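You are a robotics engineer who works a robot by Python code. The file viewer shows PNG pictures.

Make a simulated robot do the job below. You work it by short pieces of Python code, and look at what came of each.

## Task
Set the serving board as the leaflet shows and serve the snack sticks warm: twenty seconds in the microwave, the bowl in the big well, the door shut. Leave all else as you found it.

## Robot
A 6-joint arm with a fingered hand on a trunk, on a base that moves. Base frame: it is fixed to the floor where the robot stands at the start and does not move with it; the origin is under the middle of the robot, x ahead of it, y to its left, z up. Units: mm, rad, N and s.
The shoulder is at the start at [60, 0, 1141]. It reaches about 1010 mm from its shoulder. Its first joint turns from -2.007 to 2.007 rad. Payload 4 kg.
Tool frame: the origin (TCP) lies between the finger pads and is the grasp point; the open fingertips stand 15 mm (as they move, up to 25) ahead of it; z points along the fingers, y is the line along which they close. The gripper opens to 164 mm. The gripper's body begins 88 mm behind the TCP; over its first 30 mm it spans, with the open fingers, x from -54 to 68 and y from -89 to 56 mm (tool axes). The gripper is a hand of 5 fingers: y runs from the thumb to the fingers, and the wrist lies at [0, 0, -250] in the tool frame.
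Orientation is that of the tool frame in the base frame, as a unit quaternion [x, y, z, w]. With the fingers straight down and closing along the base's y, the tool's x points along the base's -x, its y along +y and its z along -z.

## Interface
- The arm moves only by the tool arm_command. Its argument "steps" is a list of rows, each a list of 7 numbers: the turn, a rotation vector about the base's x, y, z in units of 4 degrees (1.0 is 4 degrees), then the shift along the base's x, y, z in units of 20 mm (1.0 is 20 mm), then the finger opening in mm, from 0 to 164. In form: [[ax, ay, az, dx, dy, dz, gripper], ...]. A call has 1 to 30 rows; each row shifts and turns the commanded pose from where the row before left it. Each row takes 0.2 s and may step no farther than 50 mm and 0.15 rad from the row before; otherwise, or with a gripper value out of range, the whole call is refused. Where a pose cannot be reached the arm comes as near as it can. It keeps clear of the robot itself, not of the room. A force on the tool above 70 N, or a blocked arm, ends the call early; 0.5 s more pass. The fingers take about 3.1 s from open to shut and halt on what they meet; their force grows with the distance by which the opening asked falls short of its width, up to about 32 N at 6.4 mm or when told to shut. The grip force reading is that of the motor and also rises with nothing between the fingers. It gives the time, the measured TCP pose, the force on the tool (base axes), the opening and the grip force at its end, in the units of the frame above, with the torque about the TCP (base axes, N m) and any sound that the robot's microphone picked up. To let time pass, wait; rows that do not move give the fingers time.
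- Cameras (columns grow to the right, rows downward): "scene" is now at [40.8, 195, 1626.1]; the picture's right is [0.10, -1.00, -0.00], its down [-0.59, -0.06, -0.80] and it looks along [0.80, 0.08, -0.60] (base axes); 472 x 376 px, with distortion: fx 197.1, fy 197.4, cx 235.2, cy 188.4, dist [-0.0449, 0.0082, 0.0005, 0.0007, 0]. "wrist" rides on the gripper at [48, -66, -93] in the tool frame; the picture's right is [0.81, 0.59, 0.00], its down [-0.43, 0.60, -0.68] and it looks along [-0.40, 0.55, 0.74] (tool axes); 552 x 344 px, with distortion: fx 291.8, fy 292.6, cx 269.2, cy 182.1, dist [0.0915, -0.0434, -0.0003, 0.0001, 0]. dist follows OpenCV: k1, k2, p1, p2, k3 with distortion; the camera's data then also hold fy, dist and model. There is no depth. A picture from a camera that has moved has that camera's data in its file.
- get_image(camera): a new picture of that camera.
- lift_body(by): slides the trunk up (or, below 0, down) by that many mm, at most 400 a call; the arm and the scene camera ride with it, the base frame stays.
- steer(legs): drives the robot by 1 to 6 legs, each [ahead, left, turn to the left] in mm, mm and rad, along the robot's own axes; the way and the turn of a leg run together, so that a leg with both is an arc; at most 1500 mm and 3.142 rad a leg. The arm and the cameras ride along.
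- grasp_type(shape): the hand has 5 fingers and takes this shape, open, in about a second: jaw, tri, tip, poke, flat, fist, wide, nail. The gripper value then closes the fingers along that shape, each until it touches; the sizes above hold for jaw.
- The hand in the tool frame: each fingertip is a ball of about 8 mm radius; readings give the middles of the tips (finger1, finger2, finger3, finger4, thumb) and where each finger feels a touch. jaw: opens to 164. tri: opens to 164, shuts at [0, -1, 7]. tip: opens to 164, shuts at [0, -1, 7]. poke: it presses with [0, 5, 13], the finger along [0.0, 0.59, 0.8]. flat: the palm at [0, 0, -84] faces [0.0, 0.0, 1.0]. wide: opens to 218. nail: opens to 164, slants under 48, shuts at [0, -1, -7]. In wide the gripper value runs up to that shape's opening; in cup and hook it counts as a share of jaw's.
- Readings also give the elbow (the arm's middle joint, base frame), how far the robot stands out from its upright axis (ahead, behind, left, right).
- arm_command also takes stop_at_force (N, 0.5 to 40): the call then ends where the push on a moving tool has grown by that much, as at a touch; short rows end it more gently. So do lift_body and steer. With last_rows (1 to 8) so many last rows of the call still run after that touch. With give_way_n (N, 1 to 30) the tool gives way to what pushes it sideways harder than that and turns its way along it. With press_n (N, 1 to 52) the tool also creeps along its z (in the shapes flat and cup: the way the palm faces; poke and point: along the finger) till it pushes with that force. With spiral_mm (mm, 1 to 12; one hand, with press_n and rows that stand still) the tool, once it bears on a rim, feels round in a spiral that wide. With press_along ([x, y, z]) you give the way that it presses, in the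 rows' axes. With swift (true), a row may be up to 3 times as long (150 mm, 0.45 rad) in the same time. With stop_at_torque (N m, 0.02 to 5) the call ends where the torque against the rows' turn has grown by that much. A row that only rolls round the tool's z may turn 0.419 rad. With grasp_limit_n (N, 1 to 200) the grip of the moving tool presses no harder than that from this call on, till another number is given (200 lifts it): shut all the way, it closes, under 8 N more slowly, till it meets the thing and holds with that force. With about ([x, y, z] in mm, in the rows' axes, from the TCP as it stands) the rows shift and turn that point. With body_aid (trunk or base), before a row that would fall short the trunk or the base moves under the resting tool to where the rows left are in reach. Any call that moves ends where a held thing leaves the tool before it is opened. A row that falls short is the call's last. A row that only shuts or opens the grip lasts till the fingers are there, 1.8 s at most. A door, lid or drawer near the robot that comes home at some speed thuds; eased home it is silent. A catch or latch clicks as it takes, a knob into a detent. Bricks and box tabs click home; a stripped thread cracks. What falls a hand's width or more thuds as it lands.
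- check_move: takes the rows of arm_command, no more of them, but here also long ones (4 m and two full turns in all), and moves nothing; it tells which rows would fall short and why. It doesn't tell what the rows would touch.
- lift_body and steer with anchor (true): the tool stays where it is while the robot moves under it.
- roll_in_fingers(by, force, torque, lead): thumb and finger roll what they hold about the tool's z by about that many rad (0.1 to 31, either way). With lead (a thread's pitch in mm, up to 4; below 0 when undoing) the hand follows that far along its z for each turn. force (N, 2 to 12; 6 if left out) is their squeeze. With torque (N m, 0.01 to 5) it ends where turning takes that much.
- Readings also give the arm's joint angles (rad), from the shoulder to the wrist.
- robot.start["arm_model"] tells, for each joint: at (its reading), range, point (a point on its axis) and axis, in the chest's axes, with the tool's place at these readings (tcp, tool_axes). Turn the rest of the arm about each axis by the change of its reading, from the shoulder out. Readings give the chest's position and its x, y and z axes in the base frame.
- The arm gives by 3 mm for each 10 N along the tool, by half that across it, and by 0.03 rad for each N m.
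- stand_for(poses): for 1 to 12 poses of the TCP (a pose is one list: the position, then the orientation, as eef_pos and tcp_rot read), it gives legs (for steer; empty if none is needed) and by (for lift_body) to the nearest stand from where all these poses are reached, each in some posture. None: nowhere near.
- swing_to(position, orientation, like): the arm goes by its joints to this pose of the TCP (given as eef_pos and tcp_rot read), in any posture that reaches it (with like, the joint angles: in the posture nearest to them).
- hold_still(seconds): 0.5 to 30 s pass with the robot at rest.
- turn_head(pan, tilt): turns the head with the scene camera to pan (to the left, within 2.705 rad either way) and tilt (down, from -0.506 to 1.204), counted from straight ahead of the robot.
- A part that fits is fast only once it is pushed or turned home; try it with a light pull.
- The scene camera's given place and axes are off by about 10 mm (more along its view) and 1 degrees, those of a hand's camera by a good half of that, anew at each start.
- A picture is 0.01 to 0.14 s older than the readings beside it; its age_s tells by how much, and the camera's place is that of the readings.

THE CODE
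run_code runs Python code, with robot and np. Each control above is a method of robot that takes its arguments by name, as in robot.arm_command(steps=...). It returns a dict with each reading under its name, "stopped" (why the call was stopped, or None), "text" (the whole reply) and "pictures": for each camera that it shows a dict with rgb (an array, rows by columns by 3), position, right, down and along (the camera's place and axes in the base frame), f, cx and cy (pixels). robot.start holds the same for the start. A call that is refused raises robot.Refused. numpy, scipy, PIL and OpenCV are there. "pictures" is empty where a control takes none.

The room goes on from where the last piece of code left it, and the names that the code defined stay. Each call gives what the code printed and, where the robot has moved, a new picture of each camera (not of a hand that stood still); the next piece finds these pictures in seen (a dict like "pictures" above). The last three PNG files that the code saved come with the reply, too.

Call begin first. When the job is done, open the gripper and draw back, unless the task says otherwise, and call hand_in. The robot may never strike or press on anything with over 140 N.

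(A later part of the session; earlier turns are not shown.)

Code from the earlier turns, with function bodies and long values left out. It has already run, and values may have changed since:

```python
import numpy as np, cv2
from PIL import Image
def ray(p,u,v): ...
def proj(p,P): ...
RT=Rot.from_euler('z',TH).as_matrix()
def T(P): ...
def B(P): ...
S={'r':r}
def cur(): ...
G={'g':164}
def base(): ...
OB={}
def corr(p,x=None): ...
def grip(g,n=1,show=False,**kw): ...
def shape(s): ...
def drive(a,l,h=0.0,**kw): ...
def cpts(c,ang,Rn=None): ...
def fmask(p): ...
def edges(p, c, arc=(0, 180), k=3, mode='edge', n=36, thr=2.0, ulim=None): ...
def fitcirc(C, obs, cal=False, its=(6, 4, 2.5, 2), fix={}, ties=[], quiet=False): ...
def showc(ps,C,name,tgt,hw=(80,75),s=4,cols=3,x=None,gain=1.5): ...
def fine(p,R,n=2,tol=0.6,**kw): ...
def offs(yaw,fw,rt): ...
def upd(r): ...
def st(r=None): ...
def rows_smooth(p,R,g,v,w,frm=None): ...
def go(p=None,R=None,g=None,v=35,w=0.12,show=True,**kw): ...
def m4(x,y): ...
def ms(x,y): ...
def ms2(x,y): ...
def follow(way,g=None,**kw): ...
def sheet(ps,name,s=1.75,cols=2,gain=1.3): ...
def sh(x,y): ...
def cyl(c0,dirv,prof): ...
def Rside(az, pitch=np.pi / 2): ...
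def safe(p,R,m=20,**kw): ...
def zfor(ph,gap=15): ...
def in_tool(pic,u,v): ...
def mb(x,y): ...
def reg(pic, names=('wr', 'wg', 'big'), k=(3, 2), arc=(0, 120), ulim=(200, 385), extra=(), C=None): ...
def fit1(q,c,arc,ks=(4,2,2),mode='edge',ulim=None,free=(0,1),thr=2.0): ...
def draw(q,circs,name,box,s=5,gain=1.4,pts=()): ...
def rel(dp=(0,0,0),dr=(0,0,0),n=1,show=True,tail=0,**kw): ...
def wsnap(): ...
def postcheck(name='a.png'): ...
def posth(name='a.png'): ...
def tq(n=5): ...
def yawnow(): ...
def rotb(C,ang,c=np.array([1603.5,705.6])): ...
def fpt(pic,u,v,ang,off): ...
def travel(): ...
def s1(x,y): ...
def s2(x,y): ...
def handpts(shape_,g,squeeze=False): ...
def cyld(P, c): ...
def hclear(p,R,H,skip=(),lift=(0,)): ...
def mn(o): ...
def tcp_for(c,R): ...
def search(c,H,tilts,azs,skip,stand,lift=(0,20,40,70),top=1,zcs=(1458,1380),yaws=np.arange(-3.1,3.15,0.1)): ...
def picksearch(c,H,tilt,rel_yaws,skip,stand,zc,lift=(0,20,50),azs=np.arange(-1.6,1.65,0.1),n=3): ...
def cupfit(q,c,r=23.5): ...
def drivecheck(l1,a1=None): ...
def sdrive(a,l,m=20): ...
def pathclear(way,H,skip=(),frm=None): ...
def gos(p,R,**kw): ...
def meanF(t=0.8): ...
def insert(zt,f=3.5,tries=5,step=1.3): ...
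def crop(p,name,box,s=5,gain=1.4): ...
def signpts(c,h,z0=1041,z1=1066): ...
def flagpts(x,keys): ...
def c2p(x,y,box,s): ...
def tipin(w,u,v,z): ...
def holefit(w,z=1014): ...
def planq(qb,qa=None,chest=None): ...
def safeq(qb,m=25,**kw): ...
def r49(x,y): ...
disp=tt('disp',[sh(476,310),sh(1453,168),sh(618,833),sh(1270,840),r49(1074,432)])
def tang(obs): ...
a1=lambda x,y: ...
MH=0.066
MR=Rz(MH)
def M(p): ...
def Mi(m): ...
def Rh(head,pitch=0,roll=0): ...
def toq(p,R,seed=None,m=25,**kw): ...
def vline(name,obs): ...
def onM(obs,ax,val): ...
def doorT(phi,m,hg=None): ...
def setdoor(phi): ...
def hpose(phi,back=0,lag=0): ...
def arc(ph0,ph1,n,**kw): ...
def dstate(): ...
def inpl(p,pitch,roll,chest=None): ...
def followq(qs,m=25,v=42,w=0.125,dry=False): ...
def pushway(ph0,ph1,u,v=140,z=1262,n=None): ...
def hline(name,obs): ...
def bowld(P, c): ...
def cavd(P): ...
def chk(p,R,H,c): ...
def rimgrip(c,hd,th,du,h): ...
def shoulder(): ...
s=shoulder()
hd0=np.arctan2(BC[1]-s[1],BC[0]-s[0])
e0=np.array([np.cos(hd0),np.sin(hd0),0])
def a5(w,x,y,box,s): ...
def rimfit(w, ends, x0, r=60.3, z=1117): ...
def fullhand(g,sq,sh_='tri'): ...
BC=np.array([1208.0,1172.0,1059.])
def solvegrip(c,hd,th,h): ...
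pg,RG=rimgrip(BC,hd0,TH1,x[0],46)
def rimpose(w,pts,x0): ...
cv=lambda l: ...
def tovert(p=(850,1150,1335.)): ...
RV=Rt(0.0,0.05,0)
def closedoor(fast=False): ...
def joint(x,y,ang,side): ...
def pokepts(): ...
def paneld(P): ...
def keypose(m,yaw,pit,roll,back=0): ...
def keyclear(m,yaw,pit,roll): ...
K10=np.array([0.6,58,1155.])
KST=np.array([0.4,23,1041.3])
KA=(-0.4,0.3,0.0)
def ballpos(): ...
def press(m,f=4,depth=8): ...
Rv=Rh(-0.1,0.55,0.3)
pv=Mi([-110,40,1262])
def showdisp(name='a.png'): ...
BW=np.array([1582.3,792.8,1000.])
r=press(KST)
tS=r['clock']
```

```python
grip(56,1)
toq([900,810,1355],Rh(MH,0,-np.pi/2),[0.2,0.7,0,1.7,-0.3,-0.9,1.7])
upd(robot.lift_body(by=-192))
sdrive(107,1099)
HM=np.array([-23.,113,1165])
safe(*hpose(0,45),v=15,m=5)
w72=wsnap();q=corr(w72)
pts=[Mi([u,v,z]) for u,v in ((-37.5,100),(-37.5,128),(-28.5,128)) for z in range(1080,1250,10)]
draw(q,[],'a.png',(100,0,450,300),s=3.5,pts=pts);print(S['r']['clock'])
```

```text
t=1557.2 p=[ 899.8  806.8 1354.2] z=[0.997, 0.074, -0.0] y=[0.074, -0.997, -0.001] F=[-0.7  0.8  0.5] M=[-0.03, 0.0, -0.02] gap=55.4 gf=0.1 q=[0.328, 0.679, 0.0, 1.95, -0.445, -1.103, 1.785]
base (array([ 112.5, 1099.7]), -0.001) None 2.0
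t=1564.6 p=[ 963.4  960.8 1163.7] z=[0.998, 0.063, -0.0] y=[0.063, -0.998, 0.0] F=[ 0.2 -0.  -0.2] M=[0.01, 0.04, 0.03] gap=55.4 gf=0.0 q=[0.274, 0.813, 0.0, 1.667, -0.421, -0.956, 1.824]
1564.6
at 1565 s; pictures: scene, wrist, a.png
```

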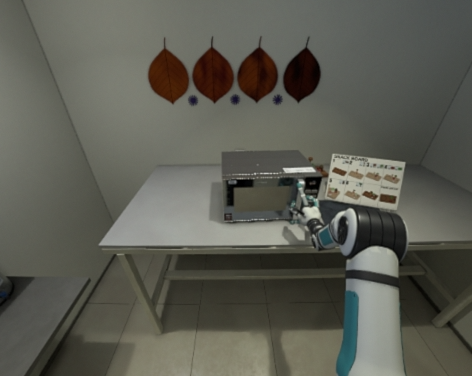

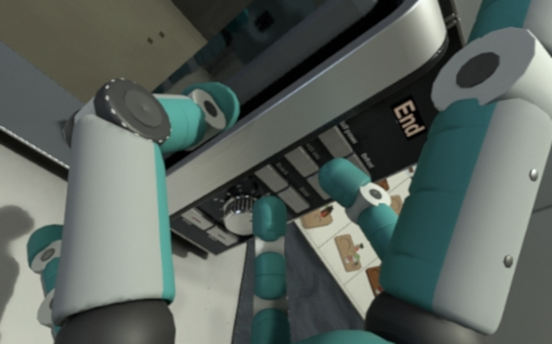

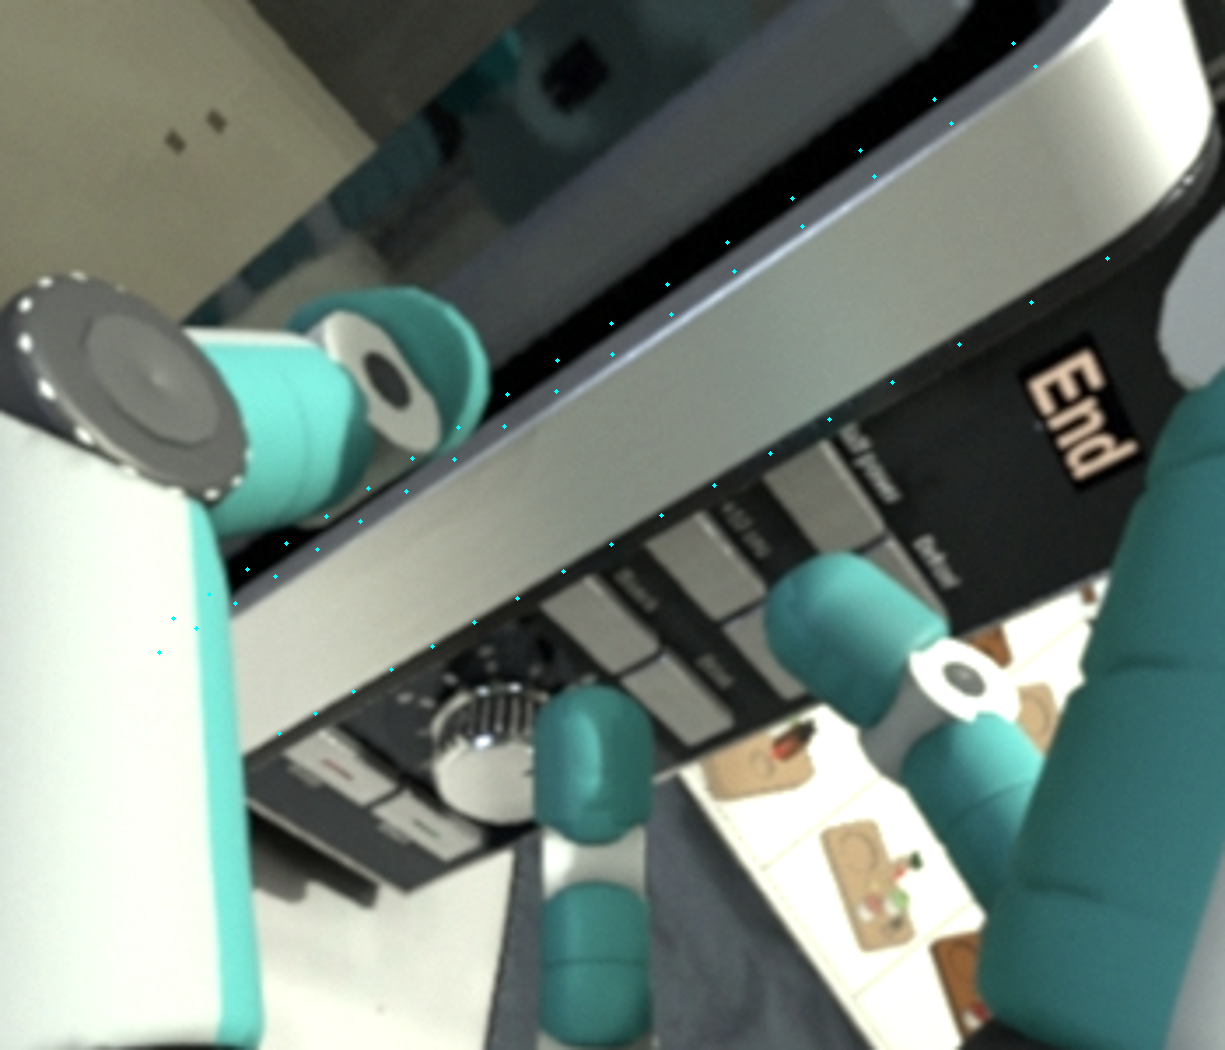

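```python
HG=np.array([29.,495.])
gos(*hpose(0,0),v=5,stop_at_force=3)
grip(0,2,grasp_limit_n=16);st()
assert 8<S['r']['finger_gap']<20
r=arc(0,0.06,9,stop_at_force=25);dstate()
assert not r['stopped']
r=arc(0.06,0.3,12);dstate()
assert abs((cur()[1].T@T(S['r']['wrist_force']))[1])<8
r=arc(0.3,0.55,12);dstate()
grip(56,2,grasp_limit_n=8);st()
p,R=cur()
gos(p-R[:,2]*55,R,v=12)
w73=wsnap()
pts=[doorT(0.575,[u,v,z]) for u,v in ((-37.5,101),(-37.5,128),(-29.5,128)) for z in range(1080,1250,10)]
draw(corr(w73),[],'a.png',(100,0,450,300),s=2.5,pts=pts)
```

```text
t=1569.5 p=[1006.1  968.9 1166.1] z=[0.997, 0.076, 0.0] y=[0.076, -0.997, 0.001] F=[ 6.3  1.3 -0.1] M=[-0.01, -0.02, 0.07] gap=16.8 gf=16.1 q=[0.248, 0.89, 0.0, 1.503, -0.433, -0.873, 1.859]
   >> mean force: [1.9, -0.76, 0.24]
   >> touch: [-, [15.9, 21.6, -9.1], [-15.6, 21.4, -8.9], -, [0.0, -10.4, -9.2]]
phi 0.07 rad 382.3 Ftool [-0.8 -2.8  0.1] Mtool [-0.05, 0.06, 0.02] gap 16.4 16.4
phi 0.304 rad 384.2 Ftool [ 1.  -5.6  1. ] Mtool [-0.08, -0.02, -0.0] gap 12.2 16.0
phi 0.56 rad 383.5 Ftool [ 1.1 -5.1  0.5] Mtool [-0.1, -0.04, 0.01] gap 10.8 15.7
t=1581.0 p=[ 807.1 1039.4 1166.9] z=[0.888, -0.46, -0.002] y=[-0.46, -0.888, 0.004] F=[-0.3 -0.8 -0.5] M=[0.01, -0.01, 0.01] gap=56.4 gf=0.1 q=[-0.136, 0.565, 0.0, 2.168, 0.654, -1.239, 1.326]
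   >> mean force: [0.08, 0.37, 0.21]
at 1583 s; pictures: scene, wrist, a.png
```

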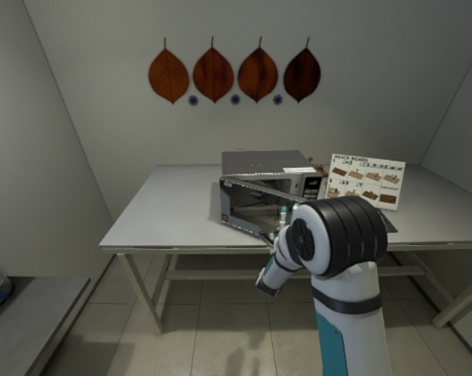

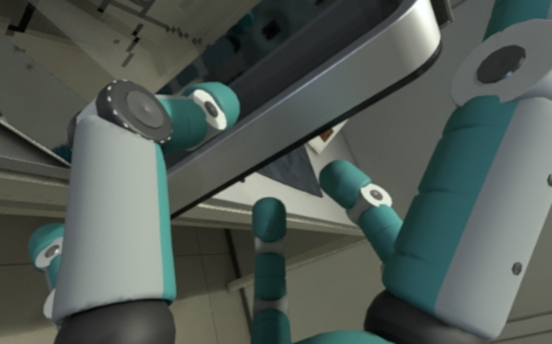

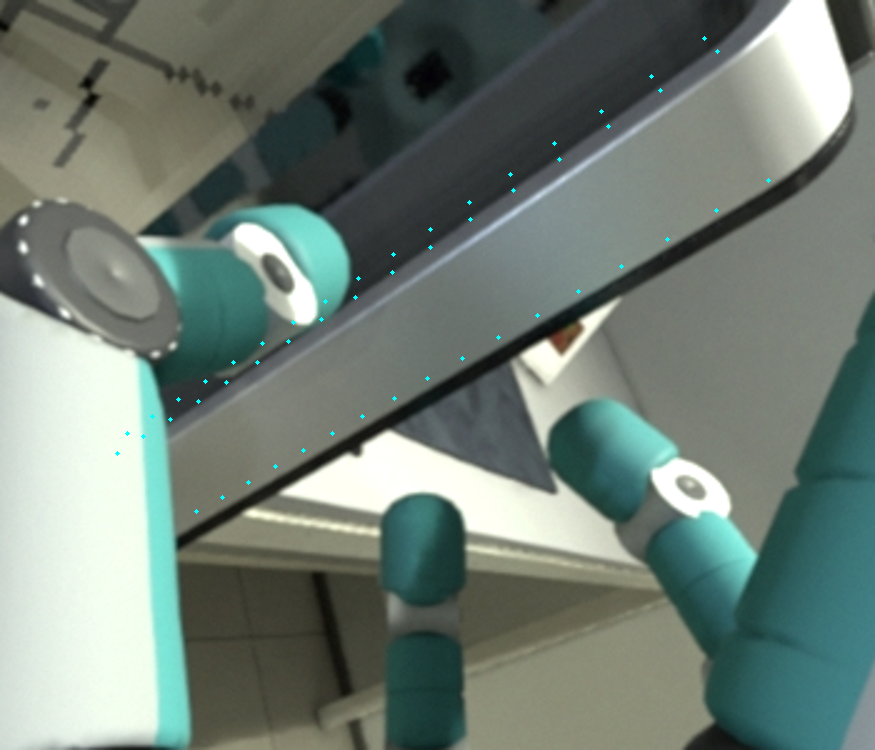

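```python
setdoor(0.59)
OB['mw']=(Mi([208,251,1133]),MR,np.array([171.,255,143]))
upd(robot.lift_body(by=195))
shape('jaw');grip(100,1);G['g']=8
pv=np.array([860,1030,1345.])
followq([inpl(pv,pit,0.0 if pit else -0.6)[0] for pit in (0,0.4,0.8,1.1,1.35)],m=-50 if False else 5)
upd(robot.steer(legs=[[106,0,0]],anchor=True));print(base())
safe(doorT(0.58,[95,140,1320]),RV,v=25,m=10,show=False)
gos(doorT(0.49,[68,140,1262]),RV,v=12,stop_at_force=3)
phs=np.r_[np.linspace(0.49,0.66,9)[1:],np.linspace(0.66,1.4,20)[1:],[1.43,1.455,1.475,1.492,1.505,1.515,1.522]]
r=follow([(doorT(ph,[68,140,1262]),RV) for ph in phs]);assert not r['stopped']
setdoor(1.58)
gos([790,1170,1262],RV,v=30)
G['g']=40
s=shoulder();BC=np.array([1212.0,1173.0,1059.]);hd0=np.arctan2(BC[1]-s[1],BC[0]-s[0]);e0=np.array([np.cos(hd0),np.sin(hd0),0])
pg,RG=rimgrip(BC,hd0,0.52,-58,47)
followq([inpl(np.array([860,1148,1230.]),1.1,0)[0],inpl(pg-e0*215+[0,0,60],0.7,0)[0],inpl(pg-e0*175+[0,0,32],0.52,0)[0]],m=10)
shape('tri');grip(42,1,grasp_limit_n=6)
gos(pg-e0*70+[0,0,16],RG,v=14);st()
w74=wsnap();crop(w74,'a.png',(170,0,430,220),5,2.)
```

```text
{'door': (1, 'f4'), 'handle': (17, 'f4'), 'panel': (134, 'f2'), 'mw': (159, 'f1')}
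Traceback (most recent call last):
  File "code205", line 6, in <module>
    followq([inpl(pv,pit,0.0 if pit else -0.6)[0] for pit in (0,0.4,0.8,1.1,1.35)],m=-50 if False else 5)
    ~~~~~~~^^^^^^^^^^^^^^^^^^^^^^^^^^^^^^^^^^^^^^^^^^^^^^^^^^^^^^^^^^^^^^^^^^^^^^^^^^^^^^^^^^^^^^^^^^^^^^
  File "code177", line 21, in followq
    raise RuntimeError('unsafe')
RuntimeError: unsafe
at 1589 s; pictures: scene, wrist
```

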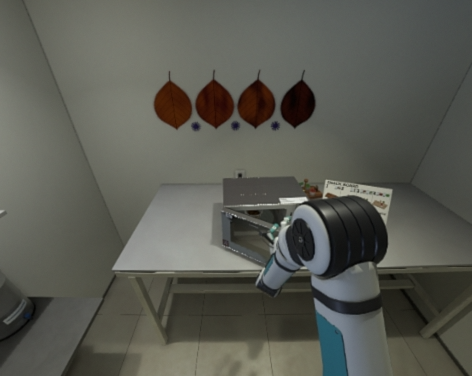

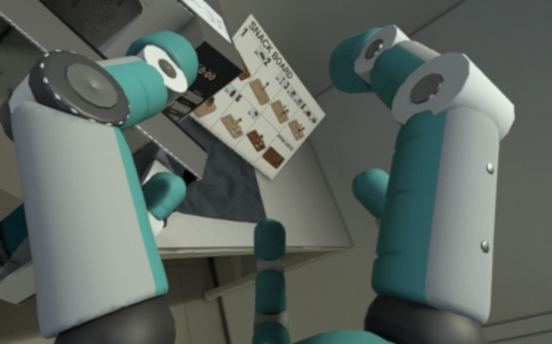

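```python
grip(8,1)
followq([inpl(pv,pit,0.0 if pit else -0.6)[0] for pit in (0,0.4,0.8,1.1,1.35)],m=15)
upd(robot.steer(legs=[[106,0,0]],anchor=True));print(base())
safe(doorT(0.58,[95,140,1320]),RV,v=25,m=10,show=False)
gos(doorT(0.49,[68,140,1262]),RV,v=12,stop_at_force=3)
phs=np.r_[np.linspace(0.49,0.66,9)[1:],np.linspace(0.66,1.4,20)[1:],[1.43,1.455,1.475,1.492,1.505,1.515,1.522]]
r=follow([(doorT(ph,[68,140,1262]),RV) for ph in phs]);assert not r['stopped']
setdoor(1.58)
gos([790,1170,1262],RV,v=30)
G['g']=40
s=shoulder();BC=np.array([1212.0,1173.0,1059.]);hd0=np.arctan2(BC[1]-s[1],BC[0]-s[0]);e0=np.array([np.cos(hd0),np.sin(hd0),0])
pg,RG=rimgrip(BC,hd0,0.52,-58,47)
followq([inpl(np.array([860,1148,1230.]),1.1,0)[0],inpl(pg-e0*215+[0,0,60],0.7,0)[0],inpl(pg-e0*175+[0,0,32],0.52,0)[0]],m=10)
shape('tri');grip(42,1,grasp_limit_n=6)
gos(pg-e0*70+[0,0,16],RG,v=14);st()
w74=wsnap();crop(w74,'a.png',(170,0,430,220),5,2.)
```

```text
t=1596.5 p=[ 860.9 1029.  1345.4] z=[0.214, -0.022, -0.977] y=[0.972, -0.1, 0.215] F=[-0.9 -0.6 -0.2] M=[0.02, 0.01, 0.03] gap=8.3 gf=0.0 q=[0.098, 0.654, 0.0, 1.278, 0.002, 0.99, 0.0]
(array([ 213.4, 1100.2]), -0.003)
t=1611.3 p=[ 683.3 1272.5 1266.5] z=[0.043, -0.002, -0.999] y=[0.999, 0.002, 0.043] F=[-0.7 -0.   0.7] M=[0.04, 0.0, 0.01] gap=8.4 gf=0.1 q=[-0.414, 0.232, 0.0, 2.122, -0.026, 0.745, 0.429]
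t=1616.1 p=[ 981.3 1154.3 1135.4] z=[0.864, 0.069, -0.498] y=[0.496, 0.045, 0.867] F=[-0.1  0.8 -0.1] M=[0.03, -0.02, -0.02] gap=39.4 gf=0.0 q=[-0.08, 0.925, 0.0, 1.838, -0.007, -0.674, 0.0]
t=1622.9 p=[1083.9 1162.9 1122.7] z=[0.864, 0.068, -0.499] y=[0.497, 0.036, 0.867] F=[ 0.5  0.1 -0.7] M=[-0.01, -0.01, 0.0] gap=42.3 gf=0.1 q=[-0.082, 1.115, 0.0, 1.429, 0.003, -0.456, 0.003]
at 1623 s; pictures: scene, wrist, a.png
```

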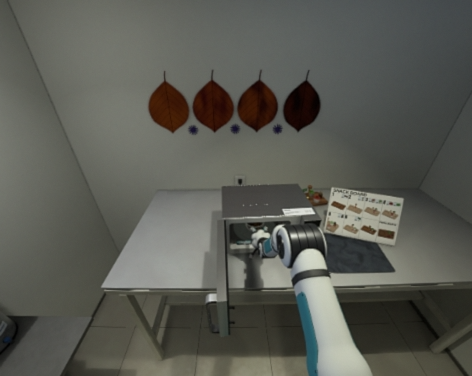

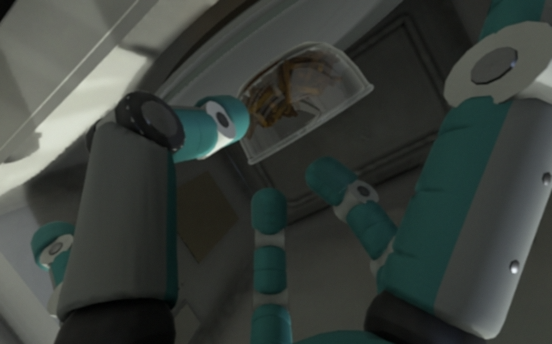

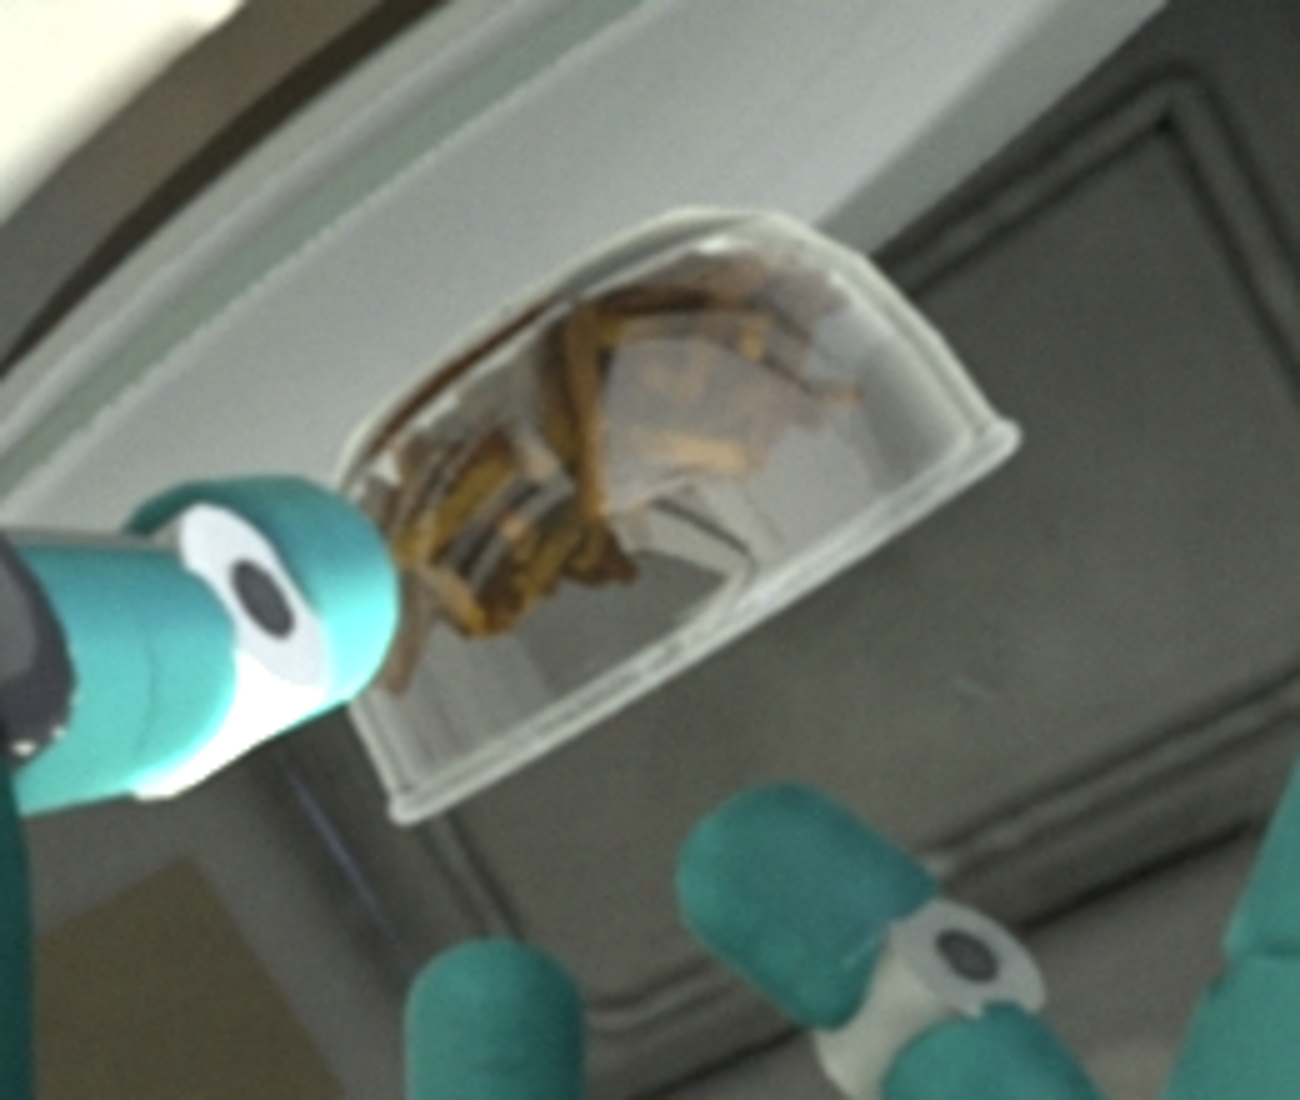

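```python
import inspect
print(BC)
print(rimfit(w74,[a5(w74,390,812,(170,0),5)[1:],a5(w74,1020,432,(170,0),5)[1:]],BC))
```

```text
[1212. 1173. 1059.]
(array([1211.6, 1173.7, 1115.7]), array([ 0.2,  0.3, -0.1, -0.2, -0.4]))
at 1623 s; pictures: none, as the robot has not moved
```

```python
BC=np.array([1211.8,1173.4,1059.])
pg,RG=rimgrip(BC,hd0,0.52,-58,47)
print(pg,cur()[0])
gos(pg-e0*4+[0,0,14],RG,g=42,v=5,stop_at_force=2)
pg,RG=rimgrip(BC,hd0,0.62,-57.2,46)
gos(pg+[0,0,5],RG,v=5,w=0.02,stop_at_force=2)
grip(32,2);st()
w75=wsnap()
```

```text
[1154.  1168.8 1106. ] [1083.9 1162.9 1122.7]
t=1629.2 p=[1155.4 1168.8 1110.8] z=[0.813, 0.067, -0.578] y=[0.576, 0.049, 0.816] F=[0.5 0.5 0.5] M=[0.01, 0.0, -0.02] gap=32.9 gf=0.0 q=[-0.082, 1.297, 0.0, 1.007, -0.01, -0.119, 0.007]
   >> mean force: [0.01, 0.1, 0.11]
at 1629 s; pictures: scene, wrist
```

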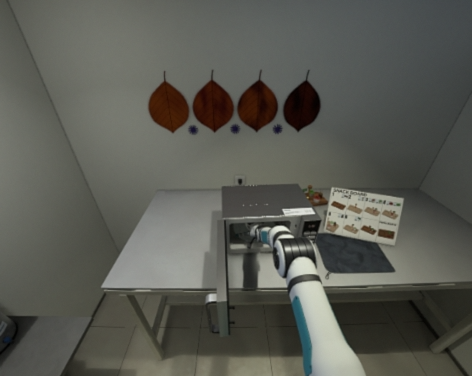

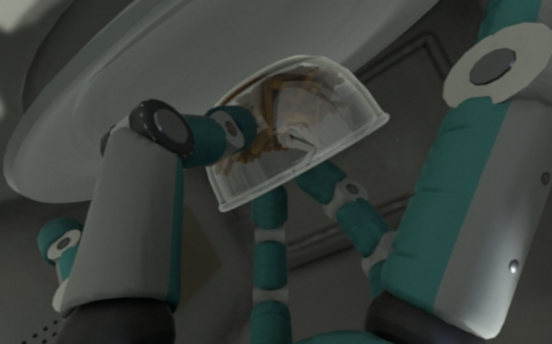

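```python
gos(pg+[0,0,-1],RG,v=2,stop_at_force=1.5);st()
r=grip(0,3,grasp_limit_n=4);st();print(r['text'][-700:])
r=grip(0,3,grasp_limit_n=8);st();print(r['text'][-700:])
```

```text
t=1630.5 p=[1154.6 1167.3 1104.1] z=[0.808, 0.07, -0.585] y=[0.584, 0.044, 0.811] F=[ 0.4 -0.7  0.8] M=[0.01, 0.04, -0.01] gap=31.8 gf=0.1 q=[-0.079, 1.312, 0.0, 0.988, -0.084, -0.106, 0.086]
t=1633.2 p=[1155.  1168.2 1104.9] z=[0.806, 0.07, -0.587] y=[0.586, 0.044, 0.809] F=[ 0.1  0.  -1.1] M=[-0.01, 0.09, -0.03] gap=6.9 gf=3.3 q=[-0.08, 1.307, 0.0, 0.993, -0.086, -0.103, 0.087]
   >> mean force: [-0.21, -0.03, 0.19]
   >> touch: [-, -, [-17.0, 13.2, -6.5], -, [-0.1, -8.7, 10.1]]
1, -0.03, 0.19]
ft_torque: [0.02, 0.09, -0.03]
finger_gap: 6.9
grip_force: 3.3
shape: tri
fingertips: [[98.1, -31.7, 0.1], [5.5, 7.4, 7.4], [-5.9, 7.8, 7.1], [-98.3, -32.1, 0.2], [-0.8, -13.2, 5.6]]
touch: [-, -, [-17.0, 13.2, -6.5], -, [-0.1, -8.7, 10.1]]
joint angles: [-0.08, 1.307, 0.0, 0.993, -0.086, -0.103, 0.087]
elbow: [925.2, 894.8, 1492.5]
joints allow a turn about the tool's z of: [2.967, -3.142]
trunk travel left (down, up): [-969.0, 21.0]
robot x, y, heading: [524.9, 990.1, -0.299]
stands out: [963.0, 344.0, 308.0, 308.0]
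chest position: [528.8, 987.1, 1439.3]
chest axes: [[0.9558, -0.2941, -0.0028], [0.2941, 0.9558, -0.0011], [0.003, 0.0002, 1.0]]
head pan, tilt: [-0.002, 0.552]
t=1634.2 p=[1155.4 1168.3 1105. ] z=[0.806, 0.07, -0.587] y=[0.586, 0.044, 0.809] F=[-1.1  0.1  0.2] M=[-0.02, 0.1, -0.01] gap=6.0 gf=7.9 q=[-0.08, 1.309, 0.0, 0.99, -0.086, -0.101, 0.087]
   >> mean force: [-0.09, 0.04, -0.15]
   >> touch: [-, [17.5, 13.6, -8.2], [-17.0, 12.8, -8.2], -, [-0.3, -8.1, 9.0]]
]
ft_torque: [0.01, 0.1, -0.01]
finger_gap: 6.0
grip_force: 7.9
shape: tri
fingertips: [[90.7, -28.6, 5.2], [6.1, 6.8, 7.1], [-6.3, 7.5, 6.9], [-89.3, -29.4, 4.7], [-0.2, -12.2, 5.6]]
touch: [-, [17.5, 13.6, -8.2], [-17.0, 12.8, -8.2], -, [-0.3, -8.1, 9.0]]
joint angles: [-0.08, 1.309, 0.0, 0.99, -0.086, -0.101, 0.087]
elbow: [923.5, 891.3, 1492.1]
joints allow a turn about the tool's z of: [2.967, -3.142]
trunk travel left (down, up): [-969.0, 21.0]
robot x, y, heading: [524.9, 990.1, -0.299]
stands out: [963.0, 344.0, 308.0, 308.0]
chest position: [528.9, 987.1, 1439.3]
chest axes: [[0.9558, -0.2941, -0.0028], [0.2941, 0.9558, -0.0011], [0.003, 0.0002, 1.0]]
head pan, tilt: [-0.002, 0.552]
at 1634 s; pictures: scene, wrist
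```

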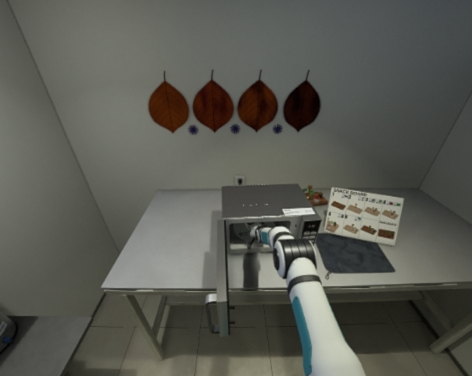

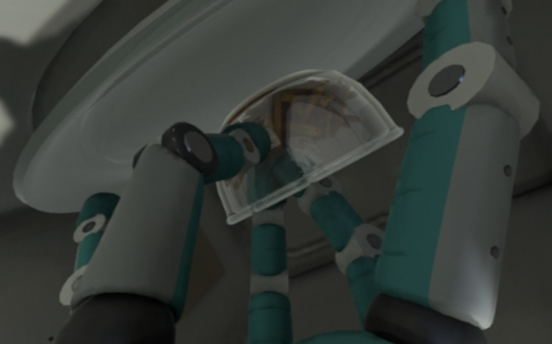

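```python
p0,_=cur()
gos(np.r_[pg[:2],1110.],RG,v=2,stop_at_force=6);st()
print(meanF(0.5))
w76=wsnap()
```

```text
t=1635.3 p=[1153.2 1168.4 1110.5] z=[0.813, 0.064, -0.579] y=[0.578, 0.041, 0.815] F=[ 0.5 -0.8 -1. ] M=[0.0, 0.09, 0.01] gap=6.2 gf=8.0 q=[-0.082, 1.293, 0.0, 1.016, 0.01, -0.122, -0.005]
   >> touch: [-, [16.5, 11.6, -8.2], [-17.2, 12.5, -7.7], -, [-0.1, -8.9, 9.6]]
[-0.3 -0.1 -2.4]
at 1636 s; pictures: scene, wrist
```

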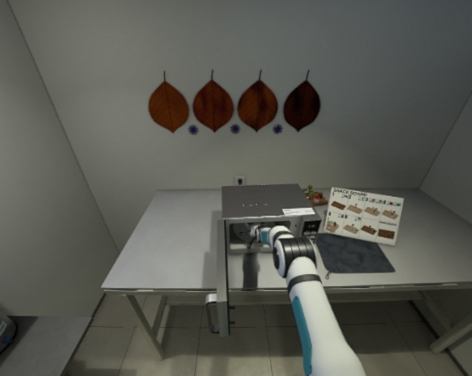

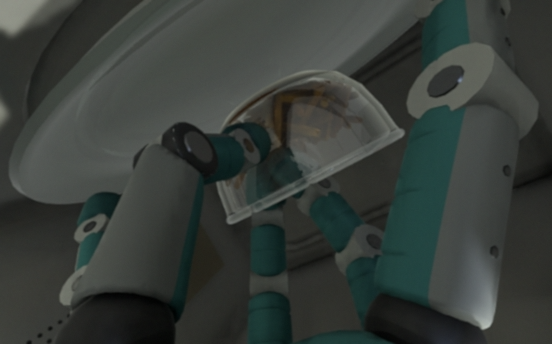

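```python
H=fullhand(6,True) if True else None
for s,z in ((0,1110),(10,1113),(20,1117),(30,1120),(40,1122),(60,1124),(90,1124),(120,1124),(160,1124),(200,1124),(260,1124)):
    p=np.r_[(pg-e0*s)[:2],z]
    o=chk(p,RG,H,BC);o.pop('bowl');print(s,z,np.round(M(p),0),o)
crop(w76,'c.png',(170,20,430,260),4,1.6)
```

```text
0 1110 [ 138.  306. 1110.] {'top': (11.9, 7), 'floor': (36.0, 0), 'plate': (13.0, 0), 'right': (62.9, 3), 'left': (61.4, 0), 'table': (85.5, 0)}
10 1113 [ 128.  306. 1113.] {'top': (10.8, 5), 'floor': (39.0, 0), 'plate': (16.0, 0), 'right': (62.7, 3), 'left': (61.5, 0), 'table': (88.5, 0)}
20 1117 [ 118.  306. 1117.] {'top': (8.7, 5), 'floor': (43.0, 0), 'plate': (20.0, 0), 'right': (62.6, 3), 'left': (61.6, 0), 'table': (92.5, 0)}
30 1120 [ 108.  306. 1120.] {'top': (11.7, 5), 'floor': (46.0, 0), 'plate': (23.2, 3), 'right': (62.5, 3), 'left': (61.8, 0), 'table': (95.5, 0)}
40 1122 [  98.  306. 1122.] {'top': (14.9, 5), 'floor': (48.0, 0), 'plate': (27.0, 3), 'right': (62.3, 3), 'left': (61.9, 0), 'table': (97.5, 0)}
60 1124 [  78.  306. 1124.] {'top': (24.2, 5), 'floor': (50.0, 0), 'plate': (37.0, 3), 'right': (62.1, 3), 'left': (62.2, 0), 'table': (99.5, 0)}
90 1124 [  48.  305. 1124.] {'top': (42.2, 2), 'floor': (50.3, 3), 'plate': (44.6, 4), 'right': (62.1, 3), 'left': (63.2, 0), 'table': (99.5, 0)}
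120 1124 [  18.  305. 1124.] {'top': (59.4, 2), 'floor': (60.4, 3), 'plate': (62.0, 4), 'right': (70.7, 3), 'left': (73.4, 0), 'table': (99.5, 0)}
160 1124 [ -22.  304. 1124.] {'top': (85.9, 2), 'floor': (87.9, 3), 'plate': (94.1, 2), 'right': (95.5, 3), 'left': (99.1, 0), 'table': (99.5, 0)}
200 1124 [ -62.  304. 1124.] {'top': (119.3, 2), 'floor': (119.4, 4), 'plate': (127.4, 2), 'right': (127.8, 3), 'left': (131.8, 0), 'table': (99.5, 0)}
260 1124 [-122.  303. 1124.] {'top': (174.5, 2), 'floor': (169.1, 2), 'plate': (182.3, 2), 'right': (181.8, 3), 'left': (186.0, 0), 'table': (99.5, 0)}
at 1636 s; pictures: c.png
```

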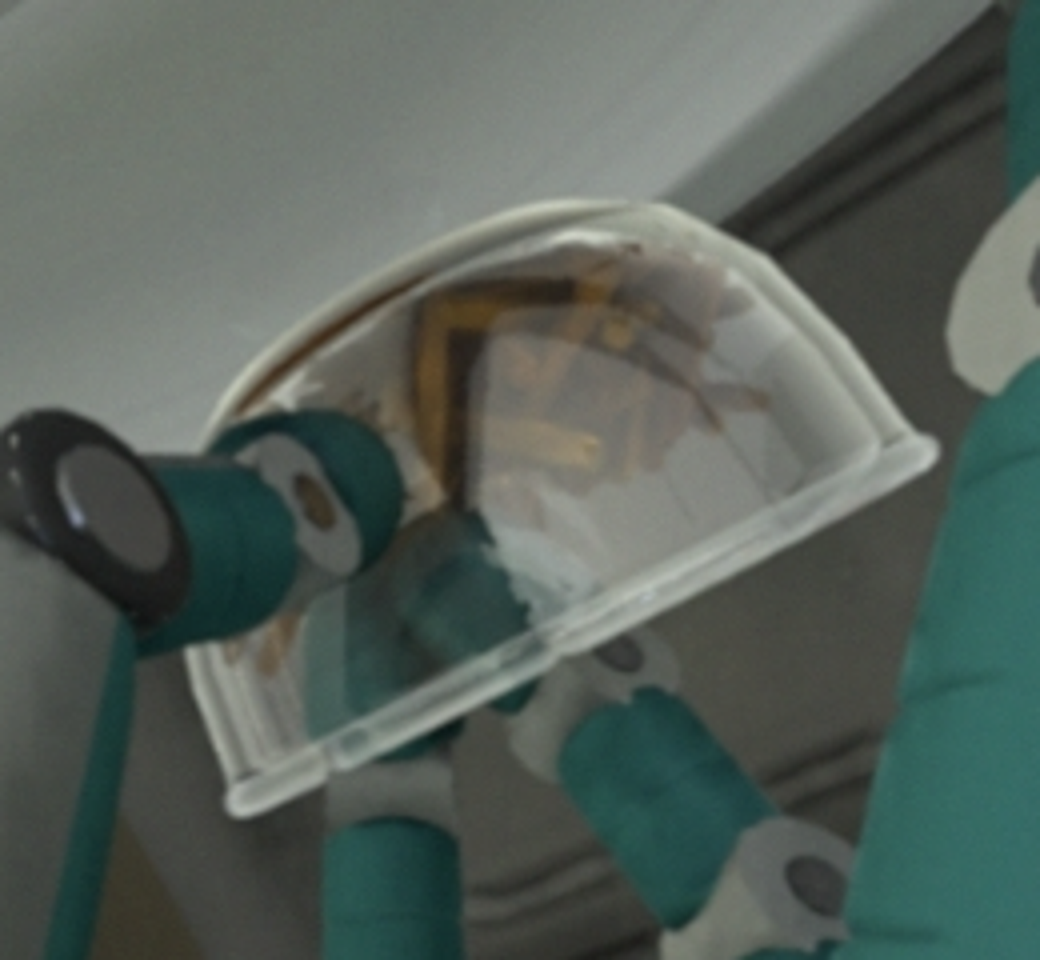

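```python
for s,z in ((10,1113),(20,1116),(30,1119),(45,1122),(70,1125)):
    gos(np.r_[(pg-e0*s)[:2],z],RG,v=4,stop_at_force=3)
st()
gos(np.r_[(pg-e0*150)[:2],1127],RG,v=5,stop_at_force=3);st()
w77=wsnap()
```

```text
t=1643.1 p=[1085.4 1164.7 1122.6] z=[0.811, 0.071, -0.581] y=[0.579, 0.046, 0.814] F=[ 0.8  0.1 -2.4] M=[-0.0, 0.15, -0.01] gap=6.8 gf=8.3 q=[-0.08, 1.094, 0.0, 1.395, -0.026, -0.3, 0.024]
   >> touch: [-, [16.1, 12.9, -7.6], [-17.8, 12.4, -6.9], -, [-0.2, -6.6, 9.0]]
t=1647.0 p=[1006.9 1155.6 1130. ] z=[0.811, 0.071, -0.581] y=[0.579, 0.046, 0.814] F=[ 0.5  0.1 -2.5] M=[0.01, 0.12, 0.0] gap=6.8 gf=8.3 q=[-0.077, 0.942, 0.0, 1.719, -0.023, -0.473, 0.017]
   >> touch: [-, [16.1, 12.4, -7.9], [-17.9, 12.5, -7.0], -, [0.3, -6.6, 8.8]]
at 1647 s; pictures: scene, wrist
```

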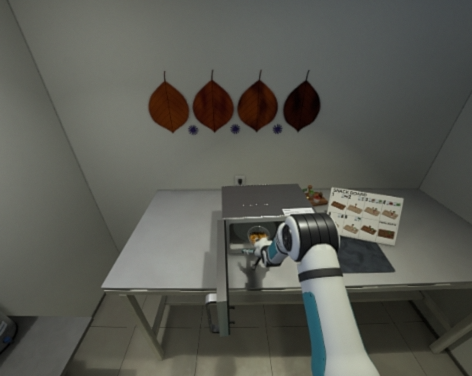

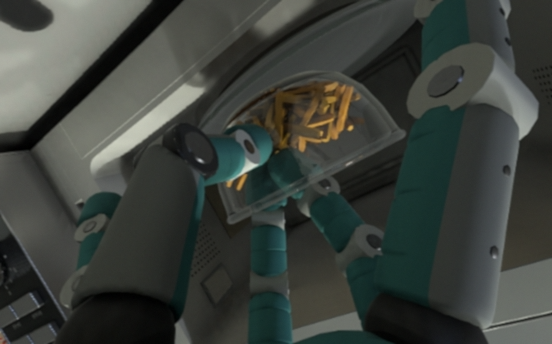

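```python
gos(np.r_[(pg-e0*267)[:2],1127],RG,v=5,stop_at_force=3);st()
w78=wsnap()
crop(w78,'c.png',(170,20,430,260),4,1.2)
```

```text
t=1652.3 p=[ 888.1 1148.1 1125.5] z=[0.814, 0.063, -0.578] y=[0.577, 0.042, 0.816] F=[ 0.1  0.6 -1.9] M=[-0.02, 0.14, -0.03] gap=6.1 gf=7.4 q=[-0.084, 0.806, 0.0, 2.11, 0.003, -0.731, 0.002]
   >> touch: [-, [18.2, 12.7, -7.9], [-19.0, 12.0, -7.5], -, [-0.1, -7.0, 9.5]]
at 1652 s; pictures: scene, wrist, c.png
```

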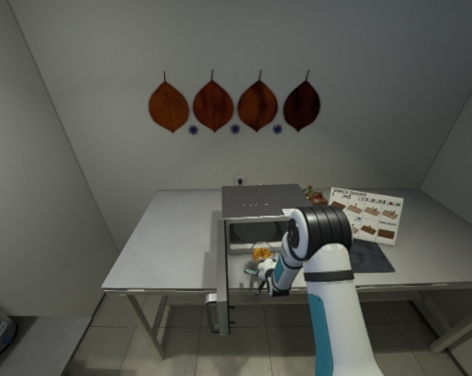

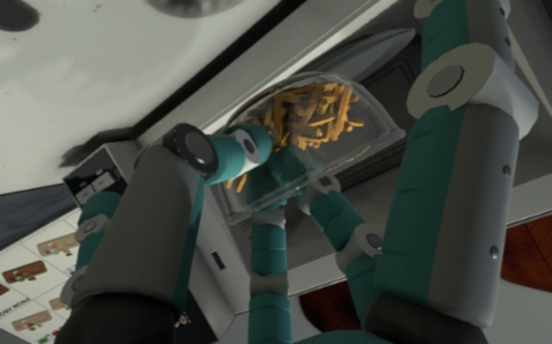

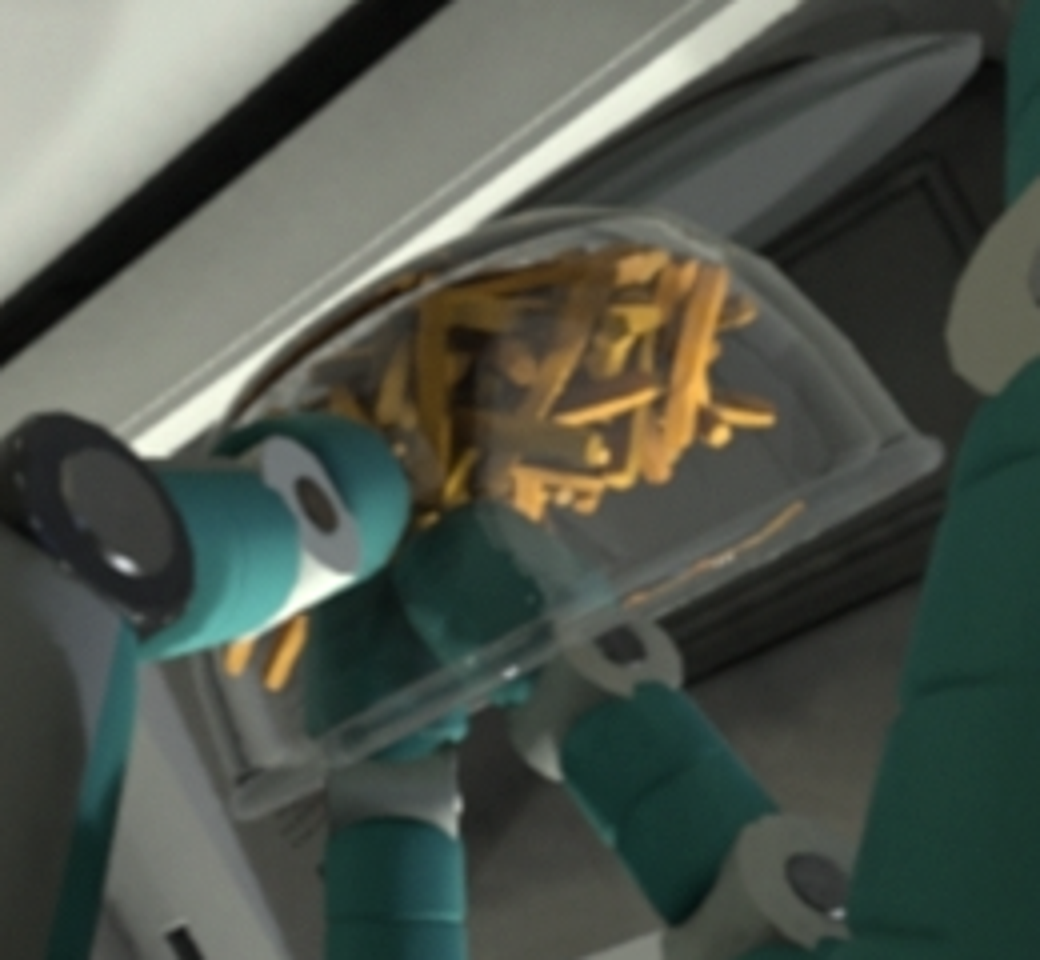

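```python
q=corr(w78)
E=[a5(w78,232,810,(170,20),4)[1:],a5(w78,942,452,(170,20),4)[1:]]
o,d1=ray(q,*E[0]) if isinstance(ray(q,*E[0]),tuple) else (q['position'],ray(q,*E[0]))
o,d2=ray(q,*E[1]) if isinstance(ray(q,*E[1]),tuple) else (q['position'],ray(q,*E[1]))
d1=RT.T@d1/np.linalg.norm(d1);d2=RT.T@d2/np.linalg.norm(d2);o=RT.T@np.array(o)
n=np.cross(d1,d2);n/=np.linalg.norm(n);n*=np.sign(n[2]);print(o,n,np.degrees(np.arccos(n[2])))
al=np.arccos(d1@d2)/2;m=(d1+d2)/np.linalg.norm(d1+d2);rc=o+m*60.3/np.sin(al);print('rim centre',rc,'rel tcp',rc-cur()[0],'base',rc-n*56-cur()[0])
```

```text
[ 754.7 1194.6 1122.3] [-0.1 -0.   1. ] 6.281590481780005
rim centre [ 942.7 1154.8 1142.8] rel tcp [54.6  6.7 17.3] base [ 60.7   7.  -38.4]
at 1652 s; pictures: none, as the robot has not moved
```

```python
RG2=Rh(hd0,0.72,0)
ps=np.r_[(pg-e0*267)[:2],1050.]
print(chk(np.r_[ps[:2],1033],RG2,H,np.array([945,1154,990.])))
gos(ps,RG2,v=8,w=0.02);st()
f0=meanF(0.5);print(f0)
r=go(np.r_[ps[:2],1028.],RG2,v=1.5,stop_at_force=2.0);print(r['stopped'])
print(meanF(0.5));w79=wsnap();crop(w79,'c.png',(170,20,430,260),4,1.0)
```

```text
{'top': (221.9, 2), 'floor': (152.6, 2), 'plate': (177.7, 2), 'right': (190.7, 3), 'left': (194.9, 0), 'table': (9.9, 0), 'bowl': [51.1, -4.5, -5.1, 53.7, -4.9]}
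t=1655.4 p=[ 888.3 1147.1 1051.7] z=[0.751, 0.057, -0.658] y=[0.656, 0.052, 0.753] F=[-0.7  0.3 -2.2] M=[-0.0, 0.1, -0.02] gap=6.1 gf=8.3 q=[-0.082, 0.972, 0.0, 1.986, 0.007, -0.672, -0.005]
   >> touch: [-, -, -, -, [0.3, -8.0, 9.5]]
[ 0.4 -0.1 -2.1]
   !! 1659.3 stopped in row 14: the force on the tool changed by as much as was asked; the commanded pose now lies on the row's line, as far along as the tool got
t=1659.3 p=[ 887.7 1146.6 1035.1] z=[0.751, 0.057, -0.658] y=[0.656, 0.052, 0.753] F=[-0.2  0.4 -1.7] M=[0.05, 0.11, 0.0] gap=6.8 gf=8.2 q=[-0.082, 1.023, 0.0, 1.955, 0.007, -0.691, -0.005]
   >> touch: [-, -, -, -, [-0.4, -6.9, 9.2]]
stopped in row 14: the force on the tool changed by as much as was asked; the commanded pose now lies on the row's line, as far along as the tool got
[-0.2 -0.6 -1.3]
at 1660 s; pictures: scene, wrist, c.png
```

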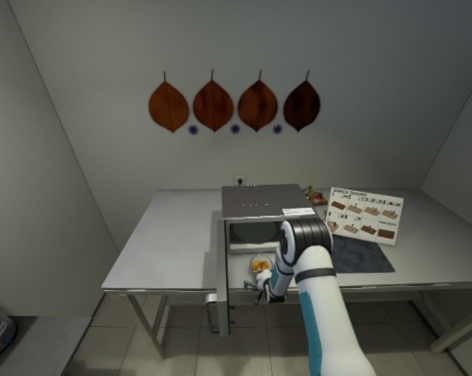

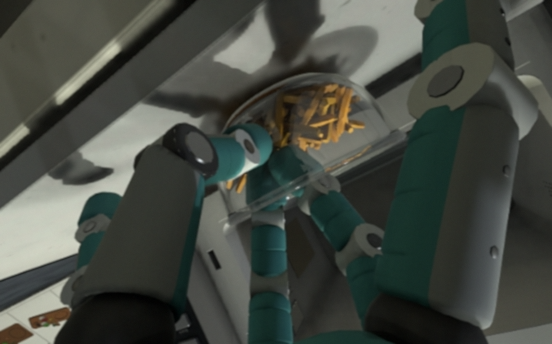

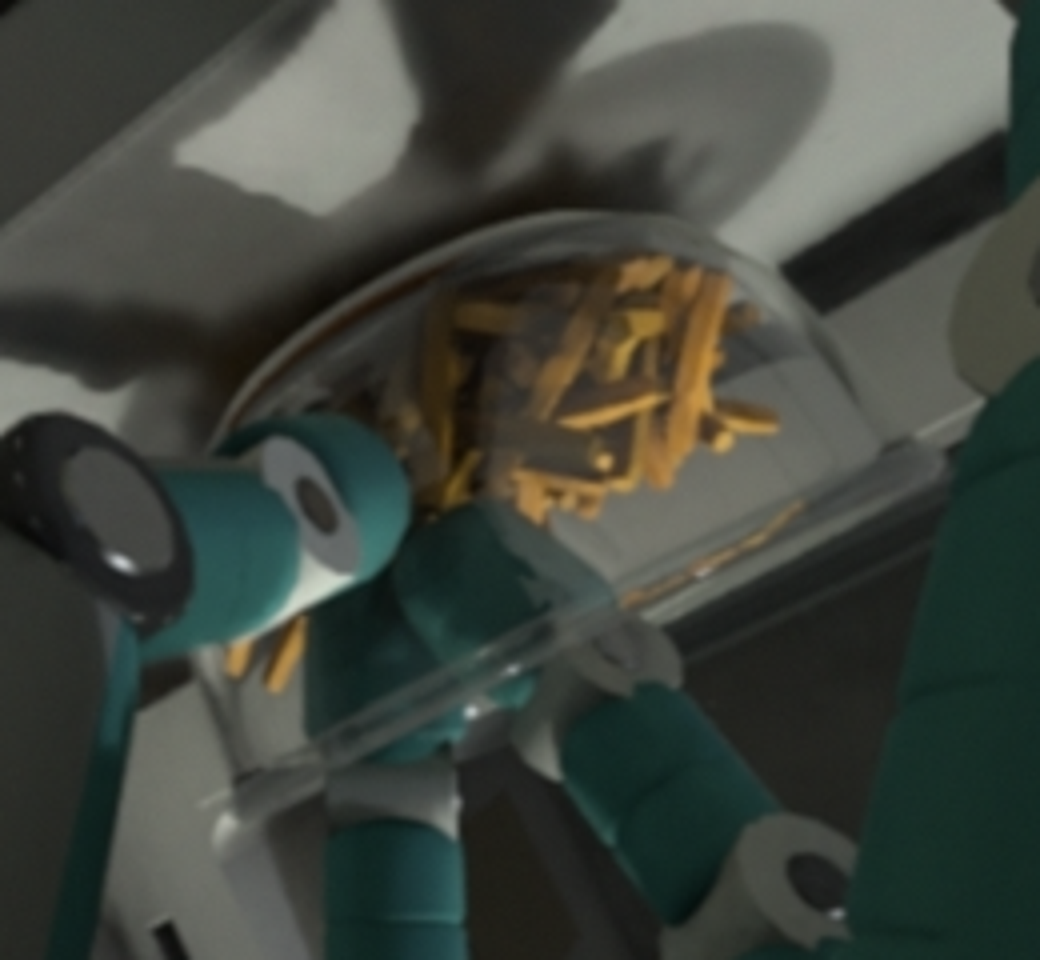

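```python
rel([0,0,-1.0],n=2);print(meanF(0.5))
grip(0,2,grasp_limit_n=2)
grip(30,1);st()
w80=wsnap()
```

```text
t=1660.7 p=[ 887.8 1146.9 1034.3] z=[0.749, 0.061, -0.659] y=[0.657, 0.058, 0.752] F=[-0.6  0.7  0. ] M=[0.0, 0.13, 0.02] gap=5.8 gf=7.6 q=[-0.08, 1.021, 0.0, 1.955, -0.005, -0.686, -0.003]
   >> touch: [-, -, -, -, [0.2, -6.5, 8.5]]
[-0.5 -0.2 -0.2]
t=1663.8 p=[ 887.9 1147.  1034.3] z=[0.751, 0.06, -0.657] y=[0.654, 0.062, 0.754] F=[-0.7  0.2 -0.1] M=[-0.0, 0.01, 0.01] gap=31.3 gf=0.0 q=[-0.08, 1.023, 0.0, 1.955, -0.005, -0.689, -0.003]
   >> mean force: [0.3, -0.17, 0.23]
at 1664 s; pictures: scene, wrist
```

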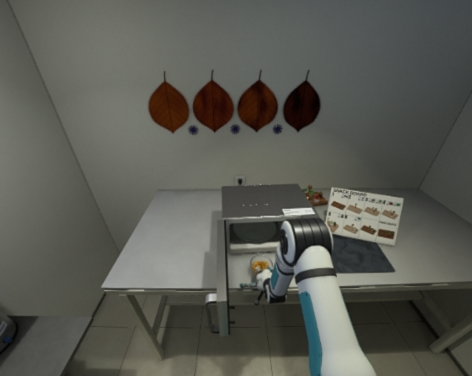

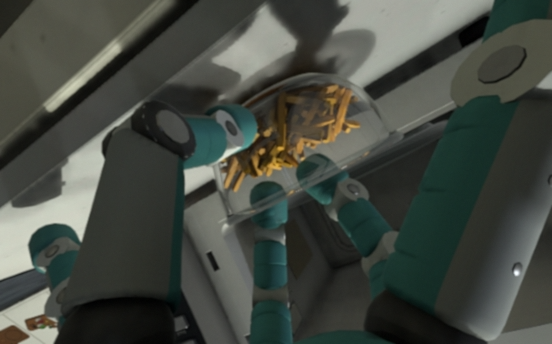

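```python
p,_=cur()
Hh=fullhand(31,False);c0=np.array([944,1153,990.])
for d in ([0,0,0],[-3,0,5],[-5,0,10],[-7,0,16],[-10,0,25],[-20,0,40]):
    print(d,chk(p+d,RG2,Hh,c0)['bowl'])
gos(p+[-5,0,10],RG2,v=3,stop_at_force=2)
gos(p+[-10,0,25],RG2,v=5,stop_at_force=2)
gos(p+[-25,0,50],RG2,v=10);st()
w81=wsnap();crop(w81,'c.png',(170,0,430,240),4,1.0)
```

```text
[0, 0, 0] [63.2, 2.9, 1.9, 64.9, 5.0]
[-3, 0, 5] [66.3, 2.7, 2.0, 67.7, 6.4]
[-5, 0, 10] [68.4, 3.4, 2.7, 69.7, 7.4]
[-7, 0, 16] [70.7, 5.4, 5.0, 71.8, 8.3]
[-10, 0, 25] [74.4, 11.6, 11.4, 75.3, 10.1]
[-20, 0, 40] [85.1, 25.1, 25.1, 85.0, 17.6]
t=1667.9 p=[ 861.3 1147.2 1084.5] z=[0.75, 0.053, -0.659] y=[0.657, 0.055, 0.752] F=[-1.  -0.5 -0.1] M=[-0.0, -0.05, 0.02] gap=31.3 gf=0.1 q=[-0.091, 0.86, 0.0, 2.11, 0.021, -0.681, -0.014]
at 1668 s; pictures: scene, wrist, c.png
```

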